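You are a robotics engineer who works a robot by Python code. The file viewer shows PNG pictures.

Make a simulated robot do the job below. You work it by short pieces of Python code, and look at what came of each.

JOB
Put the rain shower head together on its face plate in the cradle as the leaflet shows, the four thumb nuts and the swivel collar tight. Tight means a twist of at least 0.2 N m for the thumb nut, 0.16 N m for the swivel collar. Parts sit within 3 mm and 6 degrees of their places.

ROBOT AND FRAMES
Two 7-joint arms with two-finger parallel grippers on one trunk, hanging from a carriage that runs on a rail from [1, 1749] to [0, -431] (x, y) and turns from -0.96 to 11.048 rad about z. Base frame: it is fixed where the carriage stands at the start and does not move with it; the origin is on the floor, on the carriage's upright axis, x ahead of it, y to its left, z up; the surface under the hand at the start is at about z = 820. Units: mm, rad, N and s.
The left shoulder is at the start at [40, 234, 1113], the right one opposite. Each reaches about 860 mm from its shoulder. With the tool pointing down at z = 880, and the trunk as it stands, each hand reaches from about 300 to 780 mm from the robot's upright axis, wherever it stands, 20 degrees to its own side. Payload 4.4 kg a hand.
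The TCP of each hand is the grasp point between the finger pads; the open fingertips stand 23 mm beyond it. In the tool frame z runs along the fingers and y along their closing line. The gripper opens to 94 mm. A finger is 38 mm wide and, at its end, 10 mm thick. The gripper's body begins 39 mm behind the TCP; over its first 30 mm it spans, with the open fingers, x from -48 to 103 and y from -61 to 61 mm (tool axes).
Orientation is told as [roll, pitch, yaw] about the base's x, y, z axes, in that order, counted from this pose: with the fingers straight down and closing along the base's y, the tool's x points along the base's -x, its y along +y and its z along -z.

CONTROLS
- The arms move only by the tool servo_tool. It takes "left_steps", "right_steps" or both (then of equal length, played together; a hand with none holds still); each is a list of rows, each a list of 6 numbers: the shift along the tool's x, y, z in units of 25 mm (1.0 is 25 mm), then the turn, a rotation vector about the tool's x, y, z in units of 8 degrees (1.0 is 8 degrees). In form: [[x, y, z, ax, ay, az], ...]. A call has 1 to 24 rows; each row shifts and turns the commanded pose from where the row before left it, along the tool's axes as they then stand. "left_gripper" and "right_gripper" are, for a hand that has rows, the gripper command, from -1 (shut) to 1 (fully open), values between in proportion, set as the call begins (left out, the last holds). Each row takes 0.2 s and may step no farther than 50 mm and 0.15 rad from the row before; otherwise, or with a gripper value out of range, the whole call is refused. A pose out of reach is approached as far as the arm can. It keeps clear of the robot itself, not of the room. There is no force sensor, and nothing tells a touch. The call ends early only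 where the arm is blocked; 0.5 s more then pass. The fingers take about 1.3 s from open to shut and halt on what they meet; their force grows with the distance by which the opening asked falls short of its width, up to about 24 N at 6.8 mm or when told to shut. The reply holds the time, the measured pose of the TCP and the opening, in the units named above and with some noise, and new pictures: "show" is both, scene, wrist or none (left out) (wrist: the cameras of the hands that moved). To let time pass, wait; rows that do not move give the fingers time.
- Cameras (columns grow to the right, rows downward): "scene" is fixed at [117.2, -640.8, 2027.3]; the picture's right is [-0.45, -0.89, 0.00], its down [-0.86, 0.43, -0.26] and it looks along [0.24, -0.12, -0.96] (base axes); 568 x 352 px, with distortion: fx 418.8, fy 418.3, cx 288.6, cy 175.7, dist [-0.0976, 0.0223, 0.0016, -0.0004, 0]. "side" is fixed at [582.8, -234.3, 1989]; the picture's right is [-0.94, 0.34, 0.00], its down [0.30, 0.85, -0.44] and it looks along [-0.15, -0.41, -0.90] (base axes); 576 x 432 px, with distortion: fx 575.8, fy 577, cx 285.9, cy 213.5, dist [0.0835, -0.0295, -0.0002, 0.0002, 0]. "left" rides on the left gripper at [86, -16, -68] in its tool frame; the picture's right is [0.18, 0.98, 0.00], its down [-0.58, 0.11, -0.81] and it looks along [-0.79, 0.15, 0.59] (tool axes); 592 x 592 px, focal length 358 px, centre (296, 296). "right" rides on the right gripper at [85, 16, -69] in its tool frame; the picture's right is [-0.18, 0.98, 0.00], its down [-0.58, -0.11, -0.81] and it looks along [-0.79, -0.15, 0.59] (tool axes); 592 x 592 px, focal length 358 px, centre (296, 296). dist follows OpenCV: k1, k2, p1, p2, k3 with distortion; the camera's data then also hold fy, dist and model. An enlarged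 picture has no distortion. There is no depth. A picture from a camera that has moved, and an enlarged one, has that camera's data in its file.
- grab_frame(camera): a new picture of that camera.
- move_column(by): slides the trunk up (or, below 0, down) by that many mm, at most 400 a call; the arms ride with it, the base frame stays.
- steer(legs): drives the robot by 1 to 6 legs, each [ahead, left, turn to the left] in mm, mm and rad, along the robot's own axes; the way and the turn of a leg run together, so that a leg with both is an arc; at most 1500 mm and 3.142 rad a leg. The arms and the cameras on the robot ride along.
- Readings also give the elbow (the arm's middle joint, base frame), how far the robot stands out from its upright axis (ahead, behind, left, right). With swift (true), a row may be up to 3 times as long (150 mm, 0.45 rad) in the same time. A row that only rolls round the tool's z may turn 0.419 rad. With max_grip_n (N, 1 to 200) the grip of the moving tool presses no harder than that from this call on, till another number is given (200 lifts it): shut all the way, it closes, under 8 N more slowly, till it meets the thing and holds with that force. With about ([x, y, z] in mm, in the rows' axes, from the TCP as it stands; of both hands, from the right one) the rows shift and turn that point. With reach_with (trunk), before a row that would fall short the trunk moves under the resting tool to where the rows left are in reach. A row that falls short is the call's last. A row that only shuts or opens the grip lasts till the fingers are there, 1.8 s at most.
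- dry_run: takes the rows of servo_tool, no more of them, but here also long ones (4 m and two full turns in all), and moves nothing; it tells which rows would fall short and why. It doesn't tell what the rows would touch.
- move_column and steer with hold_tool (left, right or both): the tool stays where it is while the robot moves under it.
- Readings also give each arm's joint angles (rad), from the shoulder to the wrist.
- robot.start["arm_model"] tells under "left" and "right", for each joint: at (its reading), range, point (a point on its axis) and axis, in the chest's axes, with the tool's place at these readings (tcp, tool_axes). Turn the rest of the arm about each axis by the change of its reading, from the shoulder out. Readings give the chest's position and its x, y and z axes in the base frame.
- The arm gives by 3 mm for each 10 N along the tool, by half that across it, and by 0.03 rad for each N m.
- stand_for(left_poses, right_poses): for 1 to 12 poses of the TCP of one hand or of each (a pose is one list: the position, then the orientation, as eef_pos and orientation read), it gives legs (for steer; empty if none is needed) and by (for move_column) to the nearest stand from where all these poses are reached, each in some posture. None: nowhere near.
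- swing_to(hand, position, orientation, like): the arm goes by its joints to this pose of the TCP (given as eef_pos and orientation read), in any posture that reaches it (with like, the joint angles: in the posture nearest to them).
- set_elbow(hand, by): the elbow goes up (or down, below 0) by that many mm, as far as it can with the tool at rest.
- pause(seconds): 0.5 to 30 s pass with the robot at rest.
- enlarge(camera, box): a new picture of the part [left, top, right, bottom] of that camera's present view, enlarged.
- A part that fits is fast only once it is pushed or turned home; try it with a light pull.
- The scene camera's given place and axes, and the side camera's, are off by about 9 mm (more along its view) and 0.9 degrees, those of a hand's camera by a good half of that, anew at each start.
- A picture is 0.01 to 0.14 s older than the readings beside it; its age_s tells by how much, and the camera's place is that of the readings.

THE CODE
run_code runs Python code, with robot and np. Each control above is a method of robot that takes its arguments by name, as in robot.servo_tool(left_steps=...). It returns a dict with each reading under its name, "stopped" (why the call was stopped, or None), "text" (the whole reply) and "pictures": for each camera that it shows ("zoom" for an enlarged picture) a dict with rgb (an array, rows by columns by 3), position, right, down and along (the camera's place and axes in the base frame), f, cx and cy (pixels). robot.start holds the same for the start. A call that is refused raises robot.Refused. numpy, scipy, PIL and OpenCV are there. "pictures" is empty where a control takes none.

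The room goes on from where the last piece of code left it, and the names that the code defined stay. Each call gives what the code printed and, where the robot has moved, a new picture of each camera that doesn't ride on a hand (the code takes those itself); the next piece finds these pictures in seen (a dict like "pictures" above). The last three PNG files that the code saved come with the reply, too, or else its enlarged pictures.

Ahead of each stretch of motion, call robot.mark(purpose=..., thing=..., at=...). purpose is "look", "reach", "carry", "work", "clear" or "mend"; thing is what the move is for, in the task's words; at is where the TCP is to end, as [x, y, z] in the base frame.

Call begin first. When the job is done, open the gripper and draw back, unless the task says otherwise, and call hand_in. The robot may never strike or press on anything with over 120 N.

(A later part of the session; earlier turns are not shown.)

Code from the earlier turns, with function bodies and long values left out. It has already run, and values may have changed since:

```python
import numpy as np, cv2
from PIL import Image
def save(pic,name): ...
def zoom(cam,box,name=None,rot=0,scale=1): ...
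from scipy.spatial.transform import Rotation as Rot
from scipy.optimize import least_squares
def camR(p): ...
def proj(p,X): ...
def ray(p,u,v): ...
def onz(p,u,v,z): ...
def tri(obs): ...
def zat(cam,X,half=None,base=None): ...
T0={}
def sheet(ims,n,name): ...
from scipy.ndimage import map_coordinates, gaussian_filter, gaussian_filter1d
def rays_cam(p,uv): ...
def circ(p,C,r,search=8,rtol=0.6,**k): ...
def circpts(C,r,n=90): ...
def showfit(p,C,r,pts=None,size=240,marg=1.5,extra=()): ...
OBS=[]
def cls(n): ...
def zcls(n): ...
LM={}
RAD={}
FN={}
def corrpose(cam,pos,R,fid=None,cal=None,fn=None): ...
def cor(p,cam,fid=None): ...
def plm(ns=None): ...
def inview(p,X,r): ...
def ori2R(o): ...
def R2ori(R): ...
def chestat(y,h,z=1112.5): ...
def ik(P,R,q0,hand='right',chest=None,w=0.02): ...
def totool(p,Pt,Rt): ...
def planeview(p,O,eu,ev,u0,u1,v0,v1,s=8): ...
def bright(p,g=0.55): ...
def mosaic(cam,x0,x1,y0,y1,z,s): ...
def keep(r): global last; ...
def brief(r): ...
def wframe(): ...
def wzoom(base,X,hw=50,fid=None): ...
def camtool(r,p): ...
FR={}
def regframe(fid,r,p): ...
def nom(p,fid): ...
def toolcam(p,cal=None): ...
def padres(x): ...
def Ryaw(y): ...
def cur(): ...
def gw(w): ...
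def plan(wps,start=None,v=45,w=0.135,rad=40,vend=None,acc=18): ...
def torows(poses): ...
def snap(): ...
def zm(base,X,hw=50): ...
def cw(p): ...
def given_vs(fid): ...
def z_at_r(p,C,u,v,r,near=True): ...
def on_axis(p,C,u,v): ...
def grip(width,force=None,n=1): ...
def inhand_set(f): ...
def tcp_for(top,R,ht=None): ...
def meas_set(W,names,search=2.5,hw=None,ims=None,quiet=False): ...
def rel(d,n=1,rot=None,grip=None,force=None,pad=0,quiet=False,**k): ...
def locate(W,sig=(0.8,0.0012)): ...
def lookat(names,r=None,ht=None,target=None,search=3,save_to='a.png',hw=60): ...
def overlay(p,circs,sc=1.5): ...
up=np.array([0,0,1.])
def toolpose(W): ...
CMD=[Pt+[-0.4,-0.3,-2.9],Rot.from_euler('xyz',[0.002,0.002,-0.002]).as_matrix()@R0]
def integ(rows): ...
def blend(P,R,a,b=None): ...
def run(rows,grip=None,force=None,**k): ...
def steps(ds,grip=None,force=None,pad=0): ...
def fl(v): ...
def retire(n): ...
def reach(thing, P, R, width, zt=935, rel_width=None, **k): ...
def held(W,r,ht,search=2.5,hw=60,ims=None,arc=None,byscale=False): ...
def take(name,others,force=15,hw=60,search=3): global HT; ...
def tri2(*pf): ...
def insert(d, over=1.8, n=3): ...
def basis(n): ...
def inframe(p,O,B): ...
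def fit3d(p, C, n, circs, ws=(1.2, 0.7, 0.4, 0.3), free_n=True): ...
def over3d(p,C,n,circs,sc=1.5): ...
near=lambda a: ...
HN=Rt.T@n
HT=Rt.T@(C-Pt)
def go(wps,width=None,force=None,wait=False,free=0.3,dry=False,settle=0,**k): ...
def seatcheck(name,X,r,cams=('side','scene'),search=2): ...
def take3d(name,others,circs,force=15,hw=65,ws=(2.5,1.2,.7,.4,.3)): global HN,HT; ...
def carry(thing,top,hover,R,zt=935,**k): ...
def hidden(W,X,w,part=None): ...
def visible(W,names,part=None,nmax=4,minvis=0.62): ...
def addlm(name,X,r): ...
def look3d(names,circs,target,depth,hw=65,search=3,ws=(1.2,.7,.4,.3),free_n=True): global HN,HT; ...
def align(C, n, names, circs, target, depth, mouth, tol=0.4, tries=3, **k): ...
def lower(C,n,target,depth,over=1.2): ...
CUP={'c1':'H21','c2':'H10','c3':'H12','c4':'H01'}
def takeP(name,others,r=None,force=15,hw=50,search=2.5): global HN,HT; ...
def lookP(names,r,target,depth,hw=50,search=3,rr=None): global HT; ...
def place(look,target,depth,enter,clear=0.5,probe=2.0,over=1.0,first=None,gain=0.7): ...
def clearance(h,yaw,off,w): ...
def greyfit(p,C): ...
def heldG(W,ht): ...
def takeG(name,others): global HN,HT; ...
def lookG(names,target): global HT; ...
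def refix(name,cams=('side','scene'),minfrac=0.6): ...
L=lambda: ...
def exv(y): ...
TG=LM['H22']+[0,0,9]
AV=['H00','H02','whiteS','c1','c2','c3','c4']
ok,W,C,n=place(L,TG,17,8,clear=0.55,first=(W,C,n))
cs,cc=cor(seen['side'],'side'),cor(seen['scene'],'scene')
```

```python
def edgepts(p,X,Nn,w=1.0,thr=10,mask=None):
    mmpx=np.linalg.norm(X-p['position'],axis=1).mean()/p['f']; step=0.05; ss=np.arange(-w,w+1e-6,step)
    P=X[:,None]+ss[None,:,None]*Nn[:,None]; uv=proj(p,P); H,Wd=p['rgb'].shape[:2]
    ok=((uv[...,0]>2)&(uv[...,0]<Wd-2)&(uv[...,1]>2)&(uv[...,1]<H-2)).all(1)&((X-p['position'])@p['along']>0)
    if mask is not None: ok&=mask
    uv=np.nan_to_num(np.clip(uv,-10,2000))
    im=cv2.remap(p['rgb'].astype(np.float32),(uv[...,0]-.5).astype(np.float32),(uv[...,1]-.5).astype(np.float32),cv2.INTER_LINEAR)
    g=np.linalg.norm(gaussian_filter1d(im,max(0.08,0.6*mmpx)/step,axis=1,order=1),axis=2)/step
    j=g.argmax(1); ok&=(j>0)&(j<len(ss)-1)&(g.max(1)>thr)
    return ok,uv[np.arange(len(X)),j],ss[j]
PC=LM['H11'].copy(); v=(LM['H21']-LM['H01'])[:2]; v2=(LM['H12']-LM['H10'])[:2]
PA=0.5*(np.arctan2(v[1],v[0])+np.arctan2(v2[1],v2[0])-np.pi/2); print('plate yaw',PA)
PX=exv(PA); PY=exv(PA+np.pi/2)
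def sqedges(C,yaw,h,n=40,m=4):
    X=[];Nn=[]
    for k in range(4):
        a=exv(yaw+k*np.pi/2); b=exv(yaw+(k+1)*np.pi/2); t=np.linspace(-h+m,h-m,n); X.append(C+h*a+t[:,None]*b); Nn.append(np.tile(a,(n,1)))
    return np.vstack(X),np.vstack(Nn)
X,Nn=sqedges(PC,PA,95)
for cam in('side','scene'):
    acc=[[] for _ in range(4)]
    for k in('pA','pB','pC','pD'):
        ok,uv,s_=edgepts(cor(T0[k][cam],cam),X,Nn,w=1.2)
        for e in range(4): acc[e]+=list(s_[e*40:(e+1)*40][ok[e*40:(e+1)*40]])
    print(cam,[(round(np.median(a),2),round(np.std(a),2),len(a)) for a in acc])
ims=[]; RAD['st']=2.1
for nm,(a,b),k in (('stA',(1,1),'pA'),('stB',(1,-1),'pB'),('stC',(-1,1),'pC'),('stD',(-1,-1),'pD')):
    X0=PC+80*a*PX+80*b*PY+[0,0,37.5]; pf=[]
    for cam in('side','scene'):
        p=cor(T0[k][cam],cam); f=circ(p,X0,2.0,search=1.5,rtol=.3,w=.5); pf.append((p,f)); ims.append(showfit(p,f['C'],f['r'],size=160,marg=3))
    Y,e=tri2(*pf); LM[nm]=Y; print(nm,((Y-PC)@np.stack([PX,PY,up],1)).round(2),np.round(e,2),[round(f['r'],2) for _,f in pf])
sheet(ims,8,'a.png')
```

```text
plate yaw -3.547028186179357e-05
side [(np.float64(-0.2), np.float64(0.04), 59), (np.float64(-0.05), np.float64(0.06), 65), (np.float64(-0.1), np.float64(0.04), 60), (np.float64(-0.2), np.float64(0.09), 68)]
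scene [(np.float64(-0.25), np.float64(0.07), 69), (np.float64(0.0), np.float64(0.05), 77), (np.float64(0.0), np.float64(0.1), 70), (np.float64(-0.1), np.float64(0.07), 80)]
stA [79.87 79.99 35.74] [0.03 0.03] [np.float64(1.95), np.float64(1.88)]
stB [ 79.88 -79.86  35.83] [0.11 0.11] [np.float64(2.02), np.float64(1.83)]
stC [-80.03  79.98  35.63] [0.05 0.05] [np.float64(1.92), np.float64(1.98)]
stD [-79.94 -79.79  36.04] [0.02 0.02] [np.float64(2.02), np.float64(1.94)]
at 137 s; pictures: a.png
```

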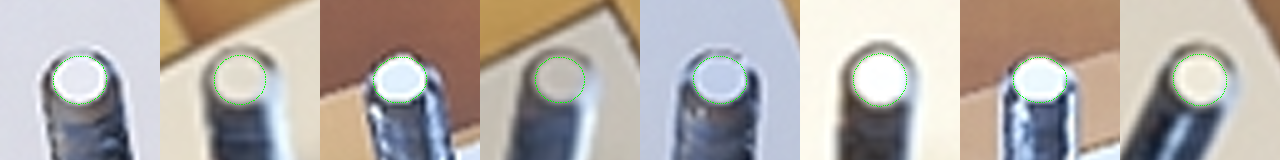

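```python
for nm,(a,b) in (('stA',(1,1)),('stB',(1,-1)),('stC',(-1,1)),('stD',(-1,-1))): LM[nm]=PC+79.92*(a*PX+b*PY)+[-0.03,0.06,35.8]
RAD['st']=1.95
def circcurve(C,r,n=60):
    X=circpts(C,r,n); return X,(X-C)/r
def plate_edges():
    X,Nn=sqedges(PC+[-0.05,0.06,0],PA,94.88,n=70,m=2); return X,Nn
def locate2(W,curves,pics,part=None,ws=(2.5,0.8,0.4),sig=(0.8,0.0012),show=None,mask=None):
    fid=W['fid']; ob=[o for o in OBS if o['cam']=='right' and o['fid']==fid]; e=FN.get(fid,np.zeros(6))
    X=np.vstack([c[0] for c in curves]); Nn=np.vstack([c[1] for c in curves])
    for w in ws:
        FN[fid]=e; vis=~hidden(W,X,FR[fid]['w'],part); 
        if mask is not None: vis&=mask(X)
        data=[]; used=np.zeros(len(X),bool)
        for p in pics:
            ok,uv,_=edgepts(cw(p),X,Nn,w,mask=vis&~used); used|=ok
            if ok.any(): data.append((rays_cam(p,uv[ok]),X[ok],Nn[ok]))
        D=np.vstack([d[0] for d in data]); Xs=np.vstack([d[1] for d in data]); Ns=np.vstack([d[2] for d in data])
        def edge_res(e):
            pos,R=corrpose('right',W['position'],camR(W),fid,fn={fid:e}); d=D@R.T; P=pos+d*((Xs[:,2]-pos[2])/d[:,2])[:,None]
            return ((P-Xs)*Ns).sum(1)
        wt=1/(0.15*np.maximum(1,np.linalg.norm(Xs-W['position'],axis=1)/120)**2)
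        def res(e):
            out=list(edge_res(e)*wt)
            for o in ob:
                pos,R=corrpose('right',o['pos'],o['R'],fid,fn={fid:e}); v=LM[o['name']]-pos
                out+=list(np.cross(v,R@o['d'])/o['sig'])+[(np.linalg.norm(v)*o['rho']-RAD[cls(o['name'])])/max(o['sig'],0.06)]
            return np.r_[out,e[:3]/sig[0],e[3:]/sig[1]]
        e=least_squares(res,e,x_scale=[1,1,1,.002,.002,.002],loss='soft_l1',f_scale=2).x
        e=least_squares(res,e,x_scale=[1,1,1,.002,.002,.002],loss='cauchy',f_scale=2).x
    FN[fid]=e; r=edge_res(e); print('frame',fid,'circles',len(ob),'edge pts',len(r),'inl',(np.abs(r)<0.2).sum(),'corr',e[:3].round(2),e[3:].round(4))
    im=W['rgb'].copy()
    for (u,v),ok in zip(proj(cw(W),Xs),np.abs(r)<0.2):
        if 0<=u<591 and 0<=v<591: im[int(v):int(v)+2,int(u):int(u)+2]=(0,255,0) if ok else (255,0,0)
    return im
def topzooms(W): return [nom(zoom('right',b),W['fid']) for b in([196,20,396,220],[0,0,260,260],[332,0,592,260])]
def lookG(names,target,hole):
    global HT
    W=snap(); part=([HT[0]-21,-21,HT[2]],[HT[0]+21,21,HT[2]+17])
    meas_set(W,visible(W,names,part,nmax=5,minvis=0.55),search=2.5,quiet=True); locate(W)
    Pt,Rt=toolpose(W); Cg=Pt+Rt@HT; cam=cw(W)['position']
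    def notbehind(X):
        ok=np.ones(len(X),bool)
        for dz,r in((0,21.5),(-4.5,21.5),(-9,21.5),(-13,18.6),(-17,18.6)):
            z=Cg[2]+dz; t=(z-cam[2])/(X[:,2]-cam[2]); P=cam+(X-cam)*t[:,None]; ok&=~((t<1)&(np.linalg.norm(P[:,:2]-Cg[:2],axis=1)<r+0.6))
        return ok
    im=locate2(W,[plate_edges(),circcurve(LM[hole],18.33)],topzooms(W),None,ws=(2,0.8,0.4),mask=notbehind)
    C,HT,z,Pt,Rt=heldG(W,HT); n=Rt@HN; print('top-target',(C-target).round(2),'act-cmd',(Pt-CMD[0]).round(2))
    sheet([im,overlay(z,[(C,20.2),(C-17*n,18),(target-[0,0,9],18.4)],1)],2,'a.png'); return W,C,n
assert ok
C=LM['g1']
reach('grey spray disc',C-8*exv(.785)+[0,0,17.5],Ryaw(.785),55,zt=940,rel_width=51)
takeG('g1',['n1','n2','n3'])
TG=LM['H00']+[0,0,9]; AV=['H02','whiteS','c1','c2','c3','c4','stD','stC']
carry('grey spray disc',TG,11+2.5,Ryaw(.785),zt=940)
L=lambda: lookG(AV,TG,'H00')
W,C,n=L()
```

```text
Traceback (most recent call last):
  File "code66", line 50, in <module>
    assert ok
           ^^
ValueError: The truth value of an array with more than one element is ambiguous. Use a.any() or a.all()
at 137 s; pictures: none, as the robot has not moved
```

```python
C=LM['g1']
reach('grey spray disc',C-8*exv(.785)+[0,0,17.5],Ryaw(.785),55,zt=940,rel_width=51)
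takeG('g1',['n1','n2','n3'])
TG=LM['H00']+[0,0,9]; AV=['H02','whiteS','c1','c2','c3','c4','stD','stC']
carry('grey spray disc',TG,11+2.5,Ryaw(.785),zt=940)
L=lambda: lookG(AV,TG,'H00')
W,C,n=L()
```

```text
grip 51.5 [464.8, -794.7, 863.0] 137.5
13 rows; err [ 0.2  0.8 -0.7] [ 0.004  0.002 -0.001] t 140.5 w 55.5 q [1.15, 0.365, -1.702, 1.52, 1.182, -1.283, 0.45]
grip 40.7 [494.7, -470.4, 858.2] 141.7
frame 74 n 1 corr [-0.14 -1.01  0.5 ] [-0.0002 -0.     -0.0001] maxres 1.3
grey in tool [-7.69 -0.05 18.27] ring 12 0.008
shift [-0.27  0.12  0.17] act-cmd [-0.26  0.12  1.11]
19 rows; err [ 0.6 -1.7 -0.3] [ 0.003 -0.001  0.003] t 145.6 w 40.7 q [1.072, 1.429, -1.724, 1.864, 1.281, -0.977, -0.258]
frame 75 n 3 corr [-0.42  1.06  0.49] [ 0.0007 -0.0007 -0.0024] maxres 2.0
frame 75 circles 3 edge pts 121 inl 118 corr [-0.35  1.22  0.32] [ 0.0012 -0.0007 -0.0028]
grey in tool [-7.83 -0.03 18.37] ring 12 0.034
top-target [ 0.55 -0.45 13.61] act-cmd [ 0.25 -0.11  0.26]
at 146 s; pictures: scene, side, a.png
```

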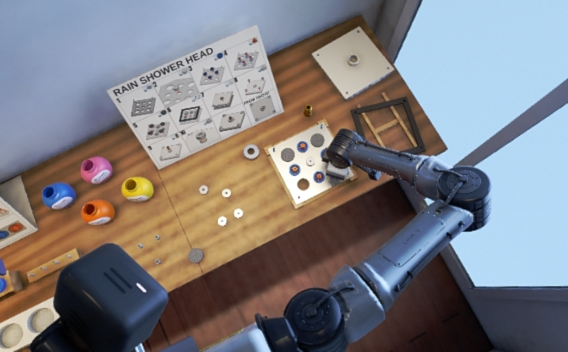

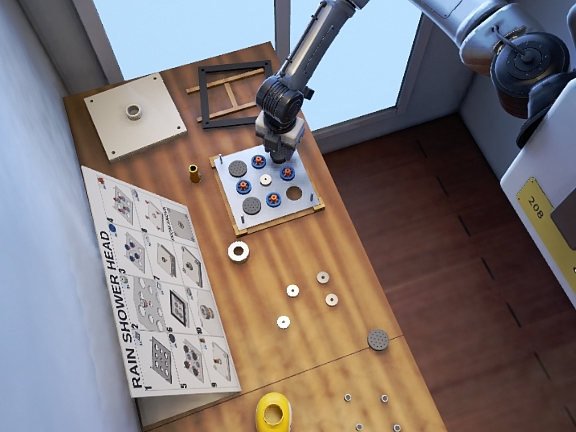

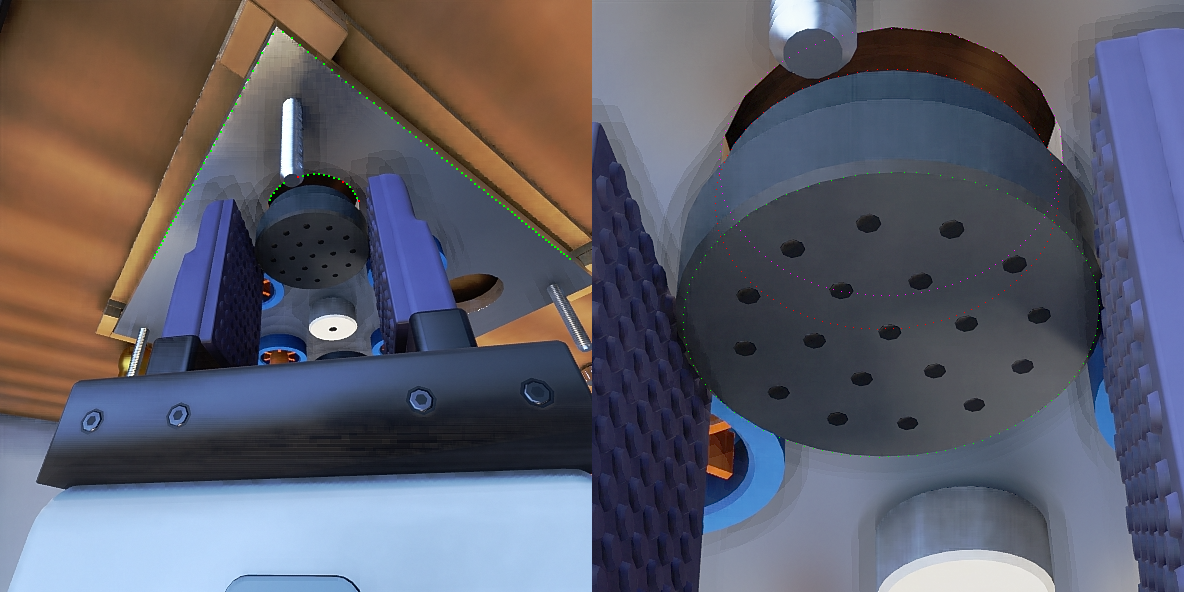

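```python
good,W,C,n=place(L,TG,17,8,clear=0.55,first=(W,C,n)); print(good)
assert good
C=LM['g4']
reach('grey spray disc',C-8*exv(0)+[0,0,17.5],Ryaw(0),55,zt=935,rel_width=51)
takeG('g4',['n1','n2','n3'])
TG=LM['H02']+[0,0,9]; AV=['whiteS','c1','c2','c3','c4','stD','stC']
carry('grey spray disc',TG,11+2.5,Ryaw(-.785),zt=940)
L=lambda: lookG(AV,TG,'H02')
W,C,n=L()
```

```text
steps: meas-cmd [-1.1  0.4  0.4] w 40.7 t 146.5
frame 76 n 2 corr [ 0.02  0.15 -0.23] [-0.     -0.0004 -0.0017] maxres 1.4
frame 76 circles 2 edge pts 92 inl 92 corr [ 0.28  0.28 -0.74] [ 0.0016 -0.0009 -0.0014]
grey in tool [-7.8  -0.02 18.35] ring 12 0.039
top-target [-0.61  0.53  8.91] act-cmd [-0.7   0.67 -0.21]
steps: meas-cmd [-0.4 -0.2 -0.7] w 40.7 t 147.2
frame 77 n 2 corr [0.23 0.43 0.82] [ 0.0003 -0.0007 -0.0012] maxres 1.0
frame 77 circles 2 edge pts 102 inl 101 corr [0.39 0.56 0.55] [ 0.0011 -0.001  -0.001 ]
grey in tool [-7.79 -0.03 18.33] ring 12 0.037
top-target [0.37 0.08 8.99] act-cmd [ 0.15  0.34 -0.04]
steps: meas-cmd [-0.6  0.4  1.6] w 40.7 t 147.9
frame 78 n 2 corr [-0.04 -0.94  0.42] [ 0.0003 -0.0009 -0.0019] maxres 1.6
frame 78 circles 2 edge pts 91 inl 91 corr [ 0.32 -0.82 -0.26] [ 0.0031 -0.0012 -0.0019]
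grey in tool [-8.48 -0.11 18.95] ring 12 0.08
top-target [ 0.65 -0.08  7.  ] act-cmd [-0.07 -0.33  1.59]
steps: meas-cmd [ 1.2 -0.9  1.9] w 40.7 t 148.6
frame 79 n 1 corr [-0.95  0.9  -0.46] [0.0001 0.0002 0.0001] maxres 1.2
frame 79 circles 1 edge pts 85 inl 84 corr [-0.62  1.04 -1.08] [ 0.004  -0.     -0.0016]
grey in tool [-7.93 -0.03 18.28] ring 12 0.026
top-target [ 0.7   0.25 -0.37] act-cmd [0.69 0.31 1.03]
True
grip 51.2 [353.5, -905.5, 863.4] 149.4
16 rows; err [ 1.5 -3.3 -3.6] [-0.003 -0.002 -0.001] t 153.1 w 55.6 q [0.958, 0.386, -1.737, 2.018, 0.883, -1.489, 1.712]
grip 40.4 [310.9, -438.8, 854.7] 154.1
frame 80 n 1 corr [-1.87 -0.84  0.1 ] [-0.0002  0.0002 -0.0006] maxres 2.3
grey in tool [-6.68 -0.03 14.53] ring 12 0.008
shift [ 0.05 -3.59 -0.04] act-cmd [ 0.88 -2.53 -1.94]
17 rows; err [ 0.3  1.7 -0.4] [ 0.003 -0.    -0.002] t 157.6 w 40.4 q [0.899, 1.274, -1.545, 2.046, 1.086, -1.127, 1.665]
frame 81 n 2 corr [-1.26  0.55  0.1 ] [-0.0006 -0.0002 -0.0012] maxres 1.6
frame 81 circles 2 edge pts 106 inl 100 corr [-1.21  0.34 -0.02] [-0.0008 -0.0003 -0.0007]
grey in tool [-6.92 -0.01 14.79] ring 12 0.031
top-target [-0.74  1.79 12.87] act-cmd [-1.01  1.42 -0.24]
at 158 s; pictures: scene, side, a.png
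```

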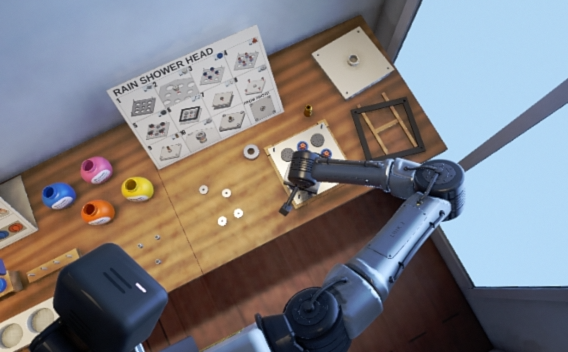

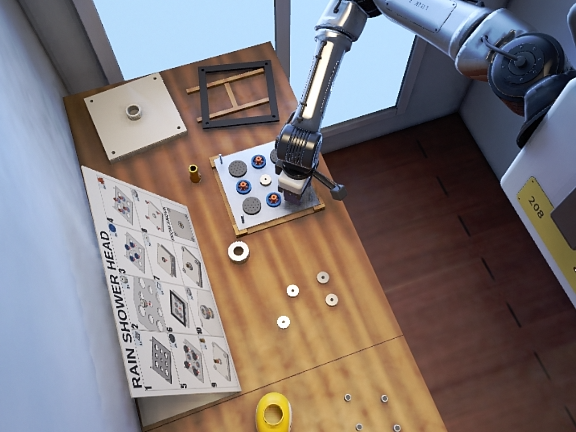

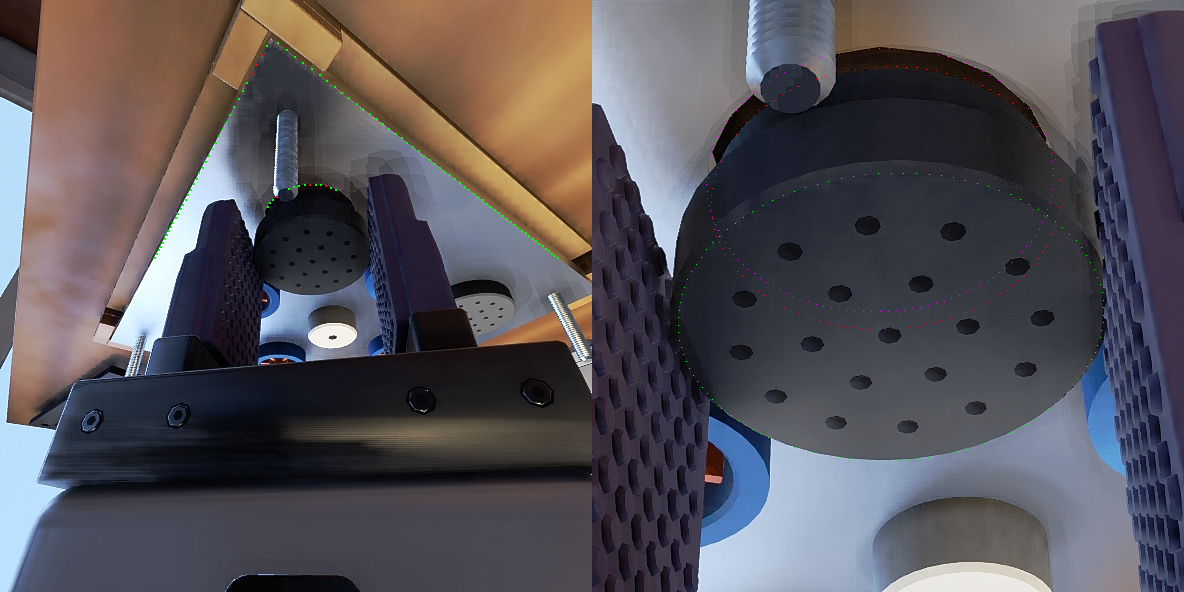

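```python
def blend(P,R,a,b=None):
    b=0.12
    CMD[0]=CMD[0]+a*(P-CMD[0]); CMD[1]=Rot.from_rotvec(b*Rot.from_matrix(R@CMD[1].T).as_rotvec()).as_matrix()@CMD[1]
good,W,C,n=place(L,TG,17,8,clear=0.55,over=0.4,first=(W,C,n)); print(good)
plm(['gkA','gkB','gkC','gkD','bpA','bpB','bpC','bpD','hub','swivel','collar'])
```

```text
steps: meas-cmd [ 0.1  0.6 -0.3] w 40.4 t 158.5
frame 82 n 1 corr [-0.22 -0.16 -0.08] [-0.  0. -0.] maxres 0.3
frame 82 circles 1 edge pts 89 inl 86 corr [-0.24 -0.16 -0.11] [-0.0005  0.0001 -0.0004]
grey in tool [-6.95 -0.02 14.82] ring 12 0.031
top-target [0.04 0.31 8.9 ] act-cmd [-0.16  0.41 -0.37]
steps: meas-cmd [0.3 0.6 1.2] w 40.4 t 159.2
frame 83 n 1 corr [-0.25  0.03 -0.23] [ 0.      0.0001 -0.    ] maxres 0.4
frame 83 circles 1 edge pts 102 inl 100 corr [-0.44  0.25  0.32] [-0.0012 -0.0012 -0.0004]
grey in tool [-6.88  0.03 14.8 ] ring 12 0.035
top-target [0.03 0.65 7.88] act-cmd [-0.07  0.7   1.66]
held up, shift [-0.07 -1.12]
steps: meas-cmd [0.5 0.6 0.8] w 40.4 t 159.9
frame 84 n 1 corr [-0.01  0.29 -0.32] [0.0001 0.     0.    ] maxres 0.4
frame 84 circles 1 edge pts 103 inl 96 corr [ 0.07  0.07 -0.59] [-0.0012 -0.001  -0.0002]
grey in tool [-6.91  0.02 14.82] ring 12 0.036
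top-target [ 0.66 -0.66  6.24] act-cmd [0.61 0.54 0.34]
steps: meas-cmd [ 0.7 -0.8  0.6] w 40.4 t 160.6
frame 85 n 1 corr [ 0.6   0.83 -0.33] [ 0.0001 -0.0001  0.0001] maxres 1.0
frame 85 circles 1 edge pts 95 inl 88 corr [-0.06  1.9   2.73] [-0.0004 -0.0012 -0.0003]
grey in tool [-6.92 -0.01 14.8 ] ring 12 0.029
top-target [0.42 0.11 2.93] act-cmd [0.71 1.02 3.38]
False
gkA [  488.79 -1048.7    836.19] 3.97
gkB [  453.7  -1204.76   836.19] 3.97
gkC [  332.92 -1013.65   836.19] 3.97
gkD [  297.65 -1169.64   836.19] 3.97
bpA [  714.79 -1039.82   840.27] 3.93
bpB [  731.34 -1198.83   840.27] 3.93
bpC [  555.83 -1056.35   840.27] 3.93
bpD [  572.36 -1215.47   840.27] 3.93
hub [  643.51 -1127.63   856.33] 13.46
swivel [ 555.55 -919.73  870.27] 6.9
collar [ 519.42 -709.34  841.29] 11.11
at 161 s; pictures: scene, side, a.png
```

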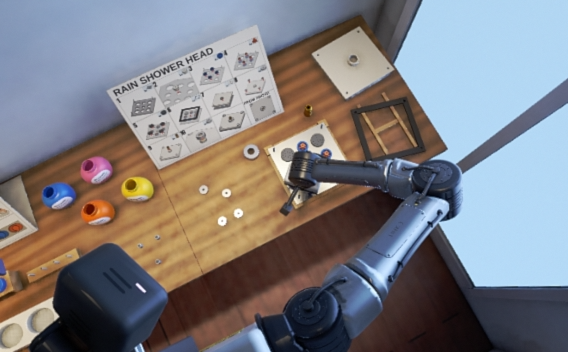

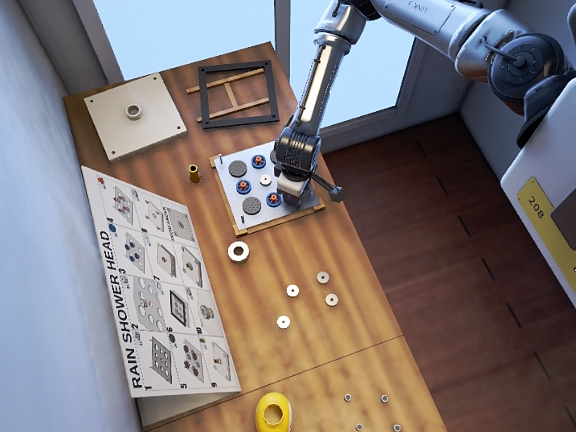

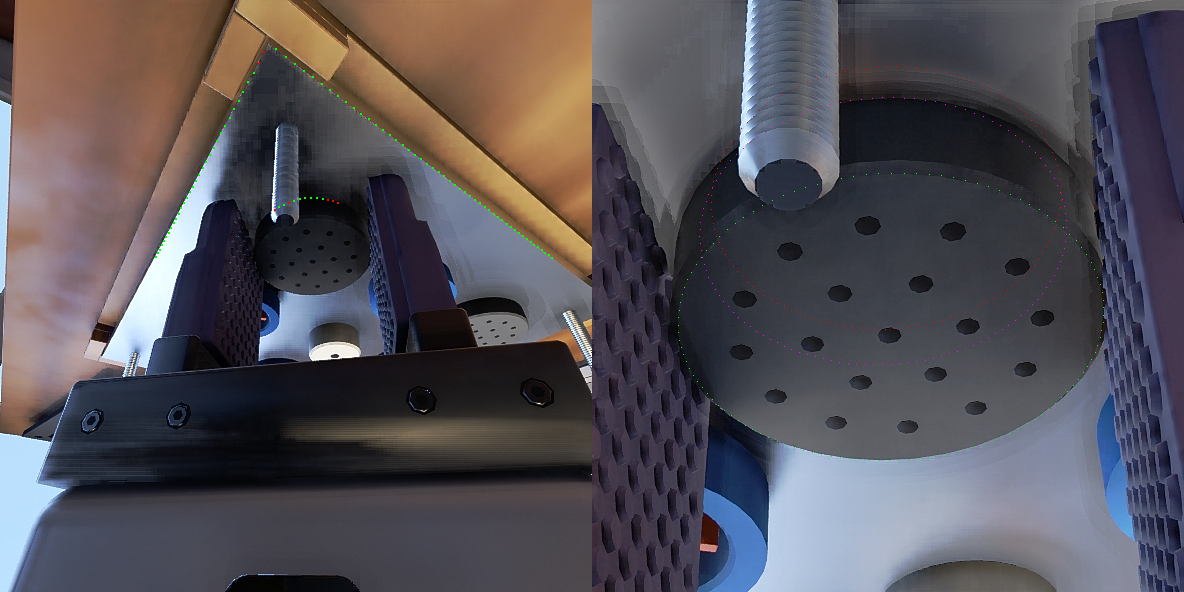

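```python
FN[W['fid']]=np.zeros(6)
meas_set(W,['whiteS','stC'],search=2.5); locate(W)
im=locate2(W,[plate_edges()],topzooms(W),None,ws=(2,0.8,0.4))
C,HT,z,Pt,Rt=heldG(W,HT); print(C-TG,Pt-CMD[0])
z=zm(W,LM['stC']-[0,0,12],50); q=cw(z)
# the stud's thread along its near side
zs_=np.arange(0,25,0.02); cam=q['position']; dirv=(cam-LM['stC'])*[1,1,0]; dirv/=np.linalg.norm(dirv)
uv=proj(q,LM['stC']+2.9*dirv-zs_[:,None]*up); prof=map_coordinates(q['rgb'].astype(float).mean(2),[uv[:,1]-.5,uv[:,0]-.5],order=1); prof-=gaussian_filter1d(prof,100)
fs=np.linspace(0.3,2,400); sp=[abs((prof[100:]*np.exp(2j*np.pi*f_*zs_[100:])).sum()) for f_ in fs]; print('pitch',1/fs[np.argmax(sp)])
save(z,'a.png')
```

```text
whiteS right 85 d [-0.85 -0.43] dr 0.04 frac 0.99
stC right 85 d [-0.45 -1.1 ] dr 0.02 frac 0.92
frame 85 n 2 corr [0.28 1.43 0.34] [-0.0008 -0.0006 -0.0012] maxres 1.8
frame 85 circles 2 edge pts 80 inl 76 corr [0.34 1.23 0.05] [-0.0016 -0.0011 -0.0009]
grey in tool [-6.87 -0.01 14.74] ring 12 0.022
[ 0.7407 -0.6442  0.3856] [1.0799 0.2502 0.7846]
pitch 0.9970014992503748
at 161 s; pictures: a.png
```

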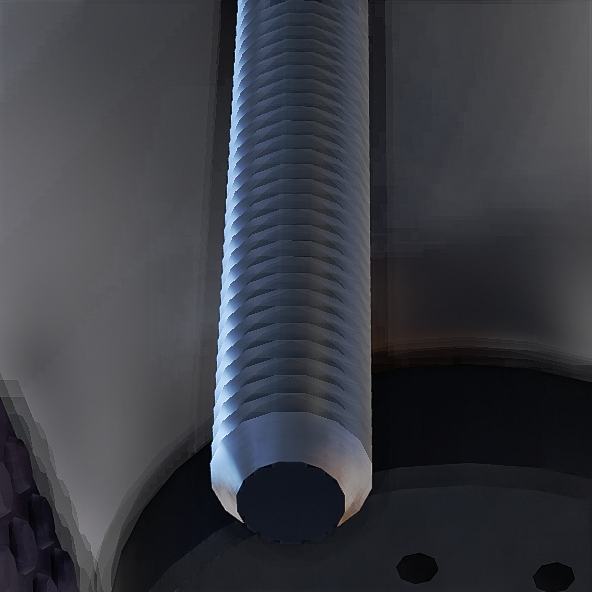

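```python
GC=np.mean([LM[k] for k in('gkA','gkB','gkC','gkD')],0); vv=(LM['gkA']-LM['gkC']+LM['gkB']-LM['gkD']); GA=np.arctan2(vv[1],vv[0]); print(GC,GA,np.linalg.norm(vv)/4)
for h,m in((92,3),(74.5,3)):
  Xe,Ne=sqedges(GC,GA,h,m=m)
  for cam in('side','scene'):
    acc=[[] for _ in range(4)]
    for k in('gkA','gkB','gkC','gkD'):
        o_,uv,s_=edgepts(bright(cor(T0[k][cam],cam)),Xe,Ne,w=1.2,thr=6)
        for e in range(4): acc[e]+=list(s_[e*40:(e+1)*40][o_[e*40:(e+1)*40]])
    print(h,cam,[(round(float(h+np.median(a)),2),round(float(np.std(a)),2),len(a)) for a in acc])
gx,gy=exv(GA),exv(GA+np.pi/2)
p=bright(cor(T0['gkA']['side'],'side'))
Image.fromarray(planeview(p,GC+92*gy,gx,-up,40,100,-5,20,12)).save('b.png')
Pg=GC+83.3*gy+[0,0,23-6.5]
go([([CMD[0][0],CMD[0][1],935],CMD[1]),([Pg[0],Pg[1],935],Ryaw(GA)),(Pg,Ryaw(GA))],dry=True)
```

```text
[  393.265  -1109.1878   836.189 ] -0.2212885922540283 79.92884694161381
92 side [(91.85, 0.1, 52), (91.95, 0.13, 55), (92.05, 0.09, 53), (91.35, 0.08, 57)]
92 scene [(91.75, 0.06, 73), (92.05, 0.07, 47), (91.9, 0.07, 70), (91.4, 0.06, 48)]
74.5 side [(73.6, 0.27, 55), (74.5, 0.08, 59), (73.75, 0.18, 56), (73.85, 0.12, 62)]
74.5 scene [(74.0, 0.06, 80), (74.5, 0.11, 62), (74.15, 0.1, 77), (74.0, 0.06, 62)]
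11 every row is in reach
at 161 s; pictures: scene, side, b.png
```

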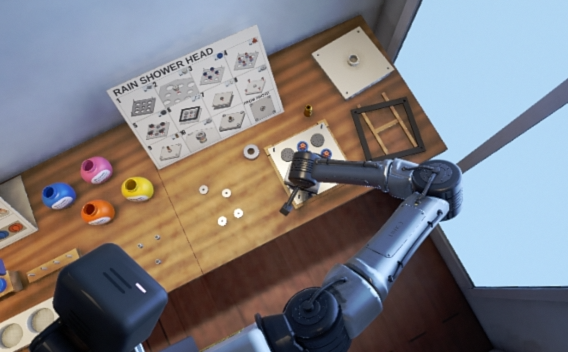

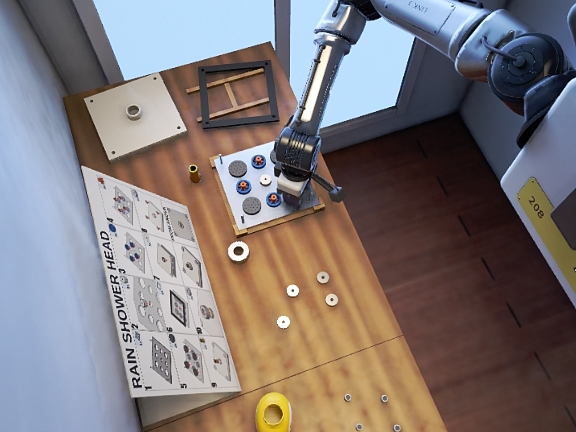

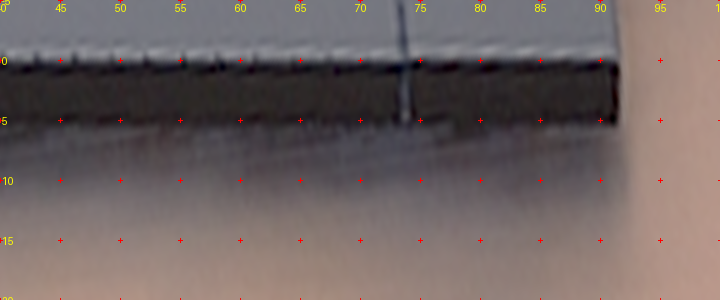

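```python
Pg=GC+83*gy+[0,0,23-6.5]
reach('black gasket',Pg,Ryaw(GA),32,zt=935,rel_width=51,settle=2)
W=snap()
zs=cor(zat('side',PC),'side'); 
for h in('H00','H02','H20','H22'):
    X0=LM[h]+[0,0,9]
    try:
        o=greyfit(cor(zat('side',X0),'side'),X0); print(h,(o[0]-X0).round(2),o[1:])
    except Exception as ex: print(h,ex)
for c in CUP:
    X0=LM[CUP[c]]+[0,0,18]; f=circ(zs,X0,6.03,search=2,rtol=.2); print('rotor',c,(f['C']-X0).round(2),round(f['r'],2),f['frac'])
save(W,'a.png'); Image.fromarray(zs['rgb']).resize((1152,870),Image.BICUBIC).save('b.png')
```

```text
grip 51.4 [354.5, -797.9, 862.3] 161.4
13 rows; err [ 2.2 -0.6  1.6] [-0.001 -0.001  0.005] t 164.1 w 31.7 q [0.885, 1.299, -1.471, 1.312, 1.532, -0.983, 0.234]
H00 [ 0.66 -0.12  0.  ] (np.float64(14.489199752579689), 12, np.float64(0.012203535097720236))
H02 [ 0.66 -0.65  0.  ] (np.float64(14.47624313053885), 12, np.float64(0.017421109427341906))
H20 [ 0.47 -0.16  0.  ] (np.float64(14.487489797476847), 12, np.float64(0.010297353280957463))
H22 [0.24 0.16 0.  ] (np.float64(14.488868529604384), 12, np.float64(0.0126345829133254))
rotor c1 [ 0.76 -0.99  0.  ] 6.01 0.9722222222222222
rotor c2 [-0.71 -0.    0.  ] 6.02 0.9861111111111112
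rotor c3 [-0.85  0.63  0.  ] 6.02 0.9722222222222222
rotor c4 [-0.4  -0.32  0.  ] 6.01 0.9722222222222222
at 164 s; pictures: scene, side, a.png, b.png
```

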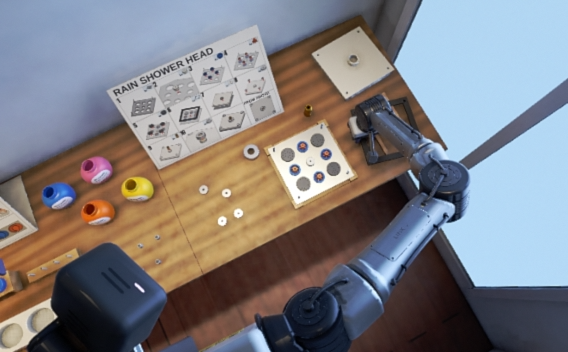

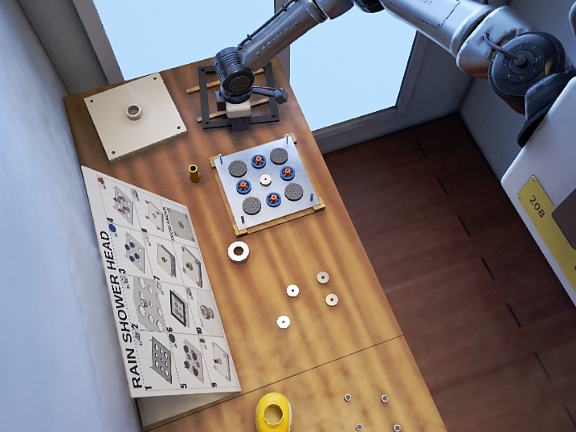

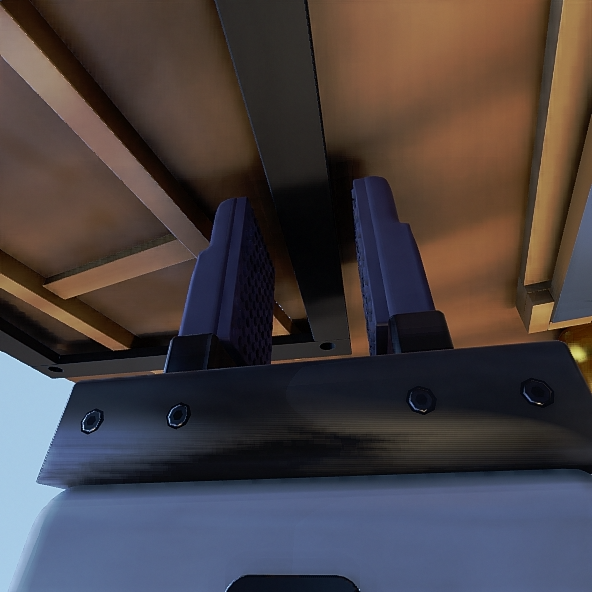

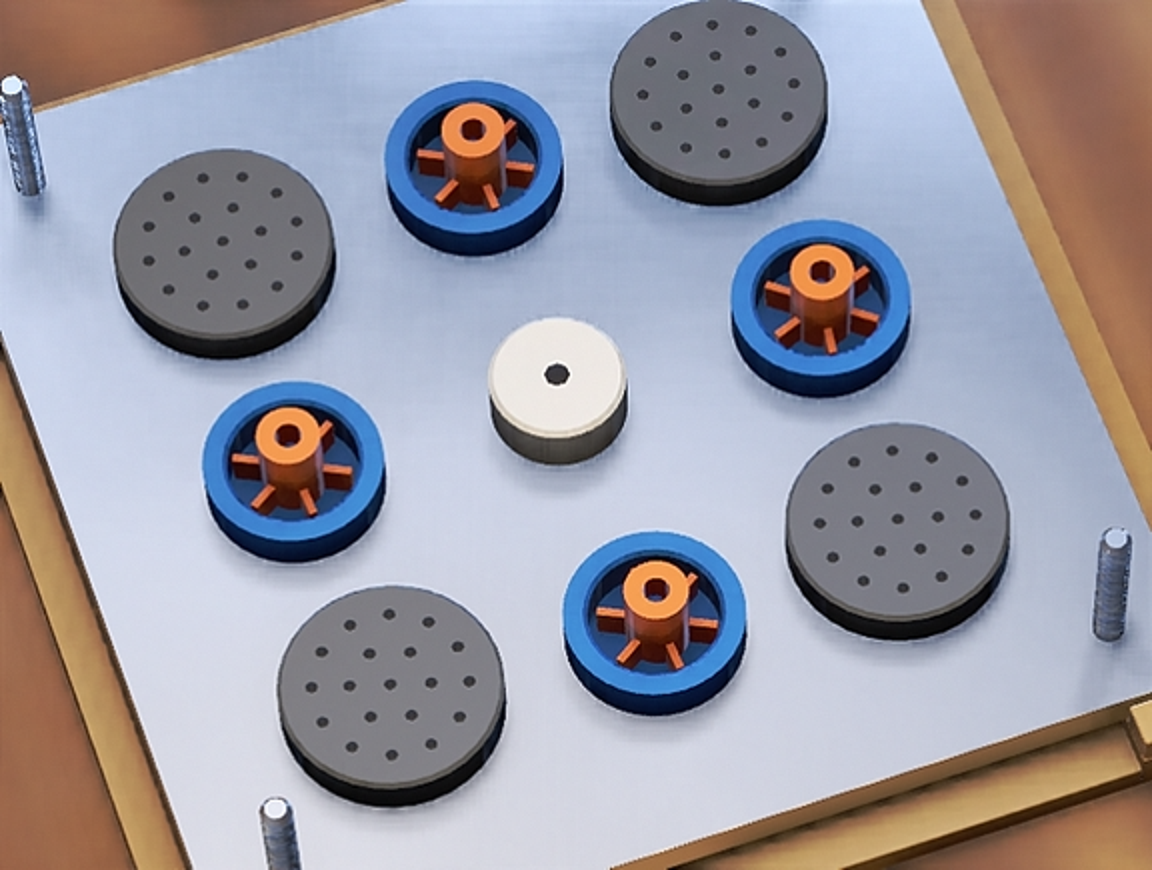

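```python
def gk_curves(C,yaw):
    return [sqedges(C,yaw,91.85,n=70,m=2),sqedges(C,yaw,74.1,n=60,m=2)]
meas_set(W,['gkA','gkB'],search=3); locate(W)
pics=[bright(p) for p in topzooms(W)+[nom(zoom('right',[0,230,200,430]),W['fid']),nom(zoom('right',[220,230,380,390]),W['fid'])]]
im=locate2(W,gk_curves(GC,GA),pics,None,ws=(2,0.8,0.4)); Image.fromarray(im).save('a.png')
Pt,Rt=toolpose(W); print(Rt.T@(GC+83*gy-Pt),R2ori(Rt)-[0,0,GA],Pt-CMD[0])
```

```text
gkA right 86 d [-0.66  0.79] dr 0.14 frac 0.76
gkB right 86 d [-0.6  2.5] dr -0.09 frac 0.6
frame 86 n 2 corr [-0.61 -0.28  0.7 ] [-0.0009  0.     -0.0002] maxres 2.2
frame 86 circles 2 edge pts 165 inl 141 corr [-0.38 -0.21  0.17] [-0.0024 -0.0017 -0.0014]
[ 2.1591  0.6993 18.4889] [-0.003  -0.0032  0.0039] [ 1.2471 -0.9052  1.5143]
at 164 s; pictures: a.png
```

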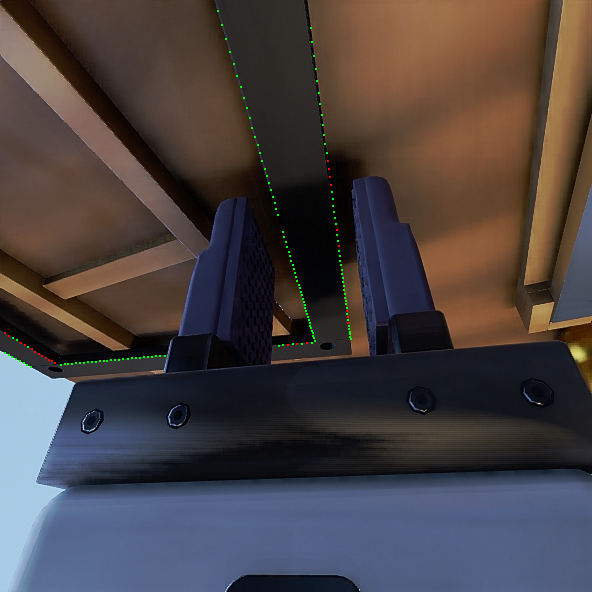

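```python
blend(Pt,Rt,0.7); d=Rt@np.array([1.8,0.6,2.3])
steps([d])
grip(None,200)
Pt0=CMD[0].copy()
robot.mark(purpose='carry',thing='black gasket',at=fl(PC+83*PY+[0,0,10+23]))
go([(CMD[0]+[0,0,75],CMD[1])],settle=2,v=30)
W=snap(); save(W,'a.png')
```

```text
steps: meas-cmd [1.1 0.5 0.3] w 31.7 t 164.7
grip 17.4 [412.5, -1027.6, 852.3] 165.4
6 rows; err [-1.8  0.8 -1.4] [ 0.001 -0.001  0.002] t 166.7 w 17.2 q [0.956, 1.408, -1.405, 1.468, 1.517, -1.122, 0.279]
at 167 s; pictures: scene, side, a.png
```

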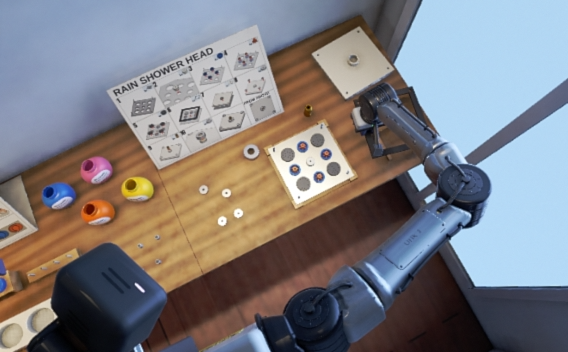

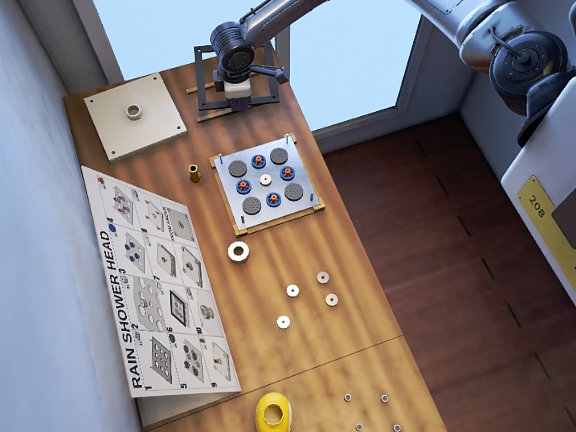

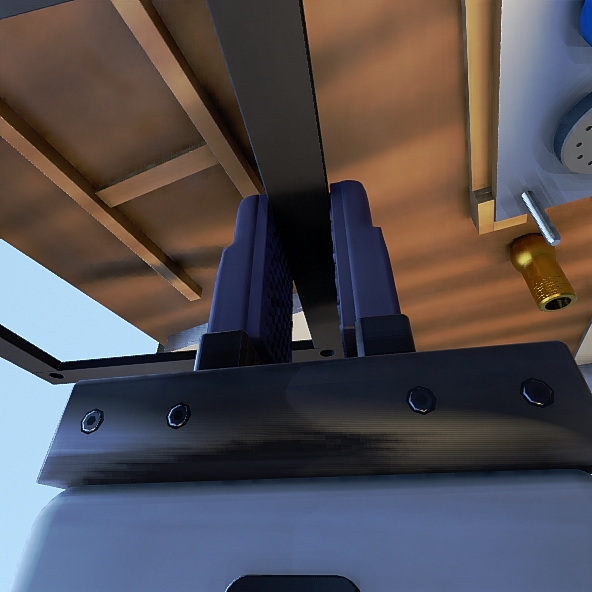

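```python
def sqmodel(hs,hole_r,extra=()):
    Xs=[];Ns=[]
    for h in hs:
        X,Nn=sqedges(np.zeros(3),0,h,n=30,m=3); Xs.append(X); Ns.append(Nn)
    for a in(-1,1):
        for b in(-1,1):
            X,Nn=circcurve(np.array([79.93*a,79.93*b,0]),hole_r,36); Xs.append(X); Ns.append(Nn)
    for X,Nn in extra: Xs.append(X); Ns.append(Nn)
    return np.vstack(Xs),np.vstack(Ns)
def fitobj(pics,C,Rg,model,ws=(3,1.5,0.8,0.5),thr=6,name='b.png',prior=(3,0.03)):
    X,Nn=model; C=np.array(C,float); C0,Rg0=C.copy(),Rg.copy()
    for w in ws:
        data=[]
        for p in pics:
            o_,uv,s_=edgepts(inframe(p,C,Rg),X,Nn,w,thr=thr)
            if o_.any(): data.append((p,uv[o_],X[o_],Nn[o_]))
        def res(x,pr=True):
            Rn=Rot.from_rotvec(x[3:]).as_matrix()@Rg; out=[]
            for p,uv,Xs,Ns in data:
                q=inframe(p,C+x[:3],Rn); d=rays_cam(p,uv)@camR(q).T; P=q['position']+d*((Xs[:,2]-q['position'][2])/d[:,2])[:,None]
                out.append(((P-Xs)*Ns).sum(1))
            if pr: out+=[(C+x[:3]-C0)/prior[0]*0.15,Rot.from_matrix(Rn@Rg0.T).as_rotvec()/prior[1]*0.15]
            return np.concatenate(out)
        x=least_squares(res,np.zeros(6),loss='cauchy',f_scale=max(0.15,w/5),x_scale=[1,1,1,.01,.01,.01]).x; r=res(x,False)
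        C=C+x[:3]; Rg=Rot.from_rotvec(x[3:]).as_matrix()@Rg
    ims=[]; k=0
    for p,uv,Xs,Ns in data:
        im=p['rgb'].copy()
        for (u,v),e in zip(uv,r[k:k+len(uv)]): im[int(v):int(v)+2,int(u):int(u)+2]=(0,255,0) if abs(e)<0.3 else (255,0,0)
        k+=len(uv); ims.append(cv2.resize(im,(480,int(480*im.shape[0]/im.shape[1])),interpolation=cv2.INTER_AREA))
    sheet(ims,4,name); print('fit: pts',len(r),'inl',(np.abs(r)<0.3).sum(),'C',C.round(2),'rot',Rot.from_matrix(Rg).as_euler('xyz').round(4))
    return C,Rg
def cornerpics(C,Rg,cams=('side','scene'),k=60):
    return [bright(cor(zat(c,C+Rg@[k*a,k*b,0]),c),0.7) for c in cams for a in(1,-1) for b in(1,-1)]
def holefit(pics,C,Rg,r,search=5):
    # coarse: the corner holes one by one
    obs=[]
    for p in pics:
        q=inframe(p,C,Rg)
        for a in(1,-1):
            for b in(1,-1):
                X=np.array([79.93*a,79.93*b,0])
                if inview(q,X,r+search)>3:
                    f=circ(q,X,r,search=search,rtol=.2)
                    if f and f['frac']>0.72 and abs(f['r']-r)<0.25: obs.append((p,proj(q,f['C']),X))
    def res(x):
        Rn=Rot.from_rotvec(x[3:]).as_matrix()@Rg
        return np.r_[np.concatenate([np.cross(C+x[:3]+Rn@X-p['position'],ray(p,*uv)) for p,uv,X in obs]),x[:3]*0.02,x[3:]*2]
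    s=least_squares(res,np.zeros(6),loss='soft_l1',f_scale=0.2,x_scale=[1,1,1,.01,.01,.01]); x=s.x
    print('holes',len(obs),sorted({(int(X[0]>0),int(X[1]>0)) for _,_,X in obs}),'maxres',np.abs(s.fun[:-6]).max().round(2))
    return C+x[:3],Rot.from_rotvec(x[3:]).as_matrix()@Rg
GM=sqmodel((91.8,74.1),3.97)
Rg=Rot.from_euler('z',GA).as_matrix(); Cg=GC+[0,0,73]
pics=cornerpics(Cg,Rg); Cg,Rg=holefit(pics,Cg,Rg,3.97); print(Cg,Rot.from_matrix(Rg).as_euler('xyz'))
Cg,Rg=fitobj(pics,Cg,Rg,GM,ws=(0.8,0.5))
Pt,Rt=CMD; print(Rt.T@(Cg-Pt))
```

```text
holes 4 [(0, 1), (1, 0), (1, 1)] maxres 0.01
[  392.7263 -1107.9934   909.6627] [ 0.0037 -0.0003 -0.2181]
fit: pts 878 inl 872 C [  392.79 -1108.16   909.54] rot [ 0.0036  0.0012 -0.218 ]
[  0.1146 -82.3379  16.983 ]
at 167 s; pictures: b.png
```

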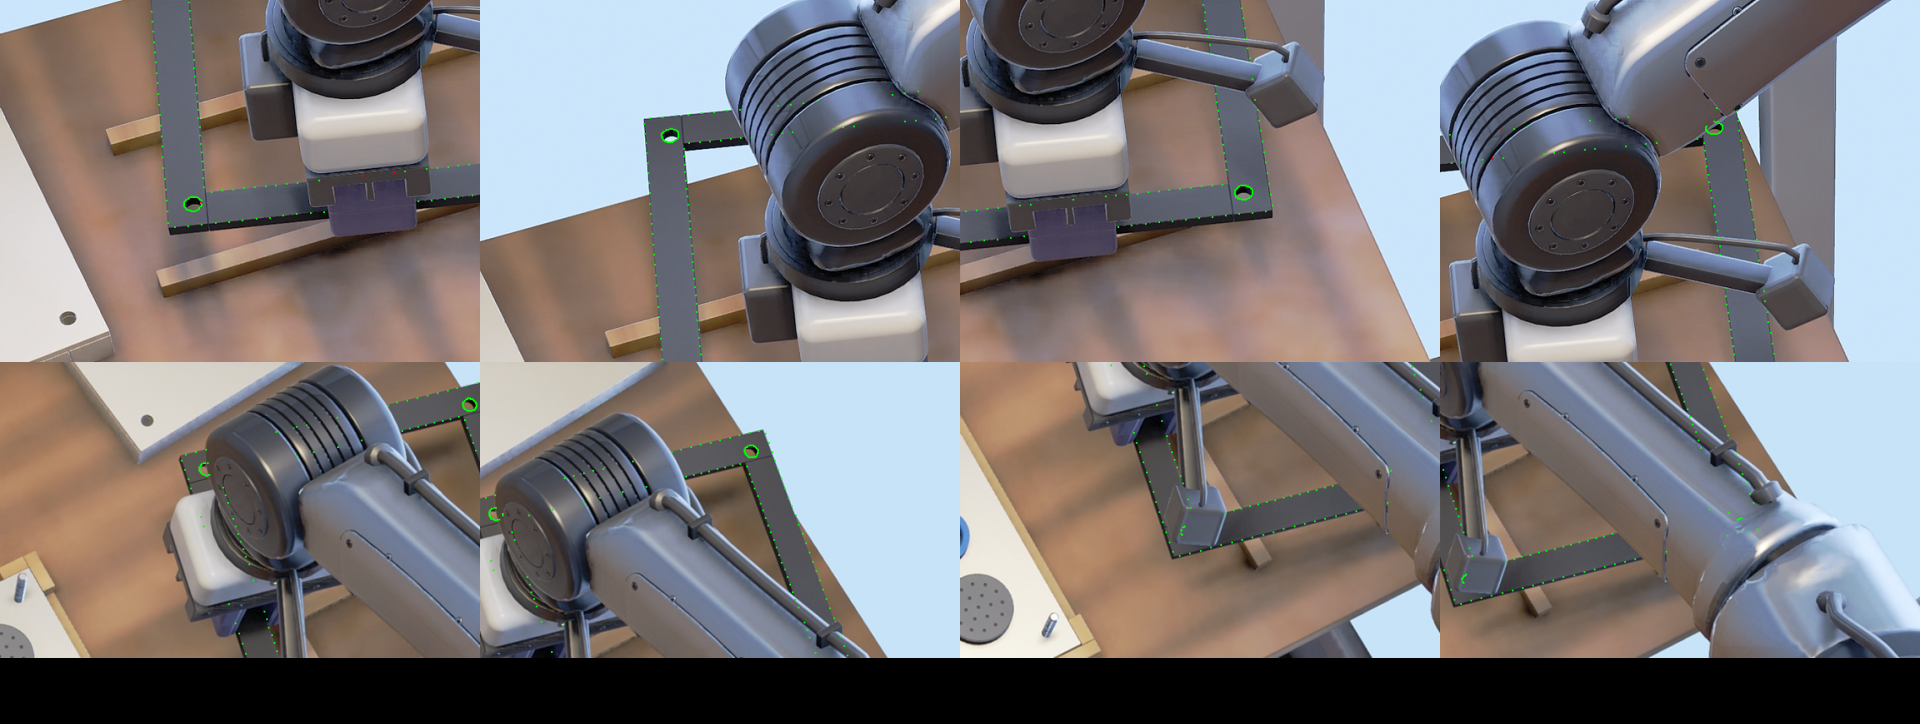

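```python
SC=np.mean([LM[k] for k in('stA','stB','stC','stD')],0); STZ=SC[2]
def objrel(C,Rg): return CMD[1].T@(C-CMD[0]),CMD[1].T@Rg
def toolfor(C,Rg,ob): R=Rg@ob[1].T; return np.array(C)-R@ob[0],R
def objnow(ob): return CMD[0]+CMD[1]@ob[0],CMD[1]@ob[1]
OB=objrel(Cg,Rg); I3=Rot.from_euler('z',PA).as_matrix()
P1,R1=toolfor([SC[0],SC[1],STZ+5.5+4],I3,OB)
go([([P1[0],P1[1],CMD[0][2]],R1),(P1,R1)],settle=3,v=35,vend=4,rad=25,free=0)
def lookobj(ob,model,r,cams=('side','scene')):
    C,Rg=objnow(ob); pics=cornerpics(C,Rg,cams); C,Rg=holefit(pics,C,Rg,r); C,Rg=fitobj(pics,C,Rg,model,ws=(0.8,0.5))
    print('offset',(C-SC).round(2),'holes-studs',[(C+Rg@[79.93*a,79.93*b,0]-LM[k])[:2].round(1).tolist() for k,(a,b) in zip(('stA','stB','stC','stD'),((1,1),(1,-1),(-1,1),(-1,-1)))])
    return C,Rg
Cg,Rg=lookobj(OB,GM,3.97)
W=snap(); save(W,'a.png')
```

```text
13 rows; err [-0.4  2.8  0.4] [-0.     0.002  0.001] t 169.4 w 17.2 q [0.97, 1.152, -1.484, 1.962, 1.155, -1.246, 0.869]
holes 4 [(0, 1), (1, 0), (1, 1)] maxres 0.02
fit: pts 943 inl 939 C [ 408.53 -849.28  884.33] rot [ 0.0027  0.0016 -0.0014]
offset [-0.51  1.54 10.14] holes-studs [[-0.4, 1.4], [-0.6, 1.4], [-0.4, 1.7], [-0.6, 1.6]]
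at 169 s; pictures: scene, side, b.png, a.png
```

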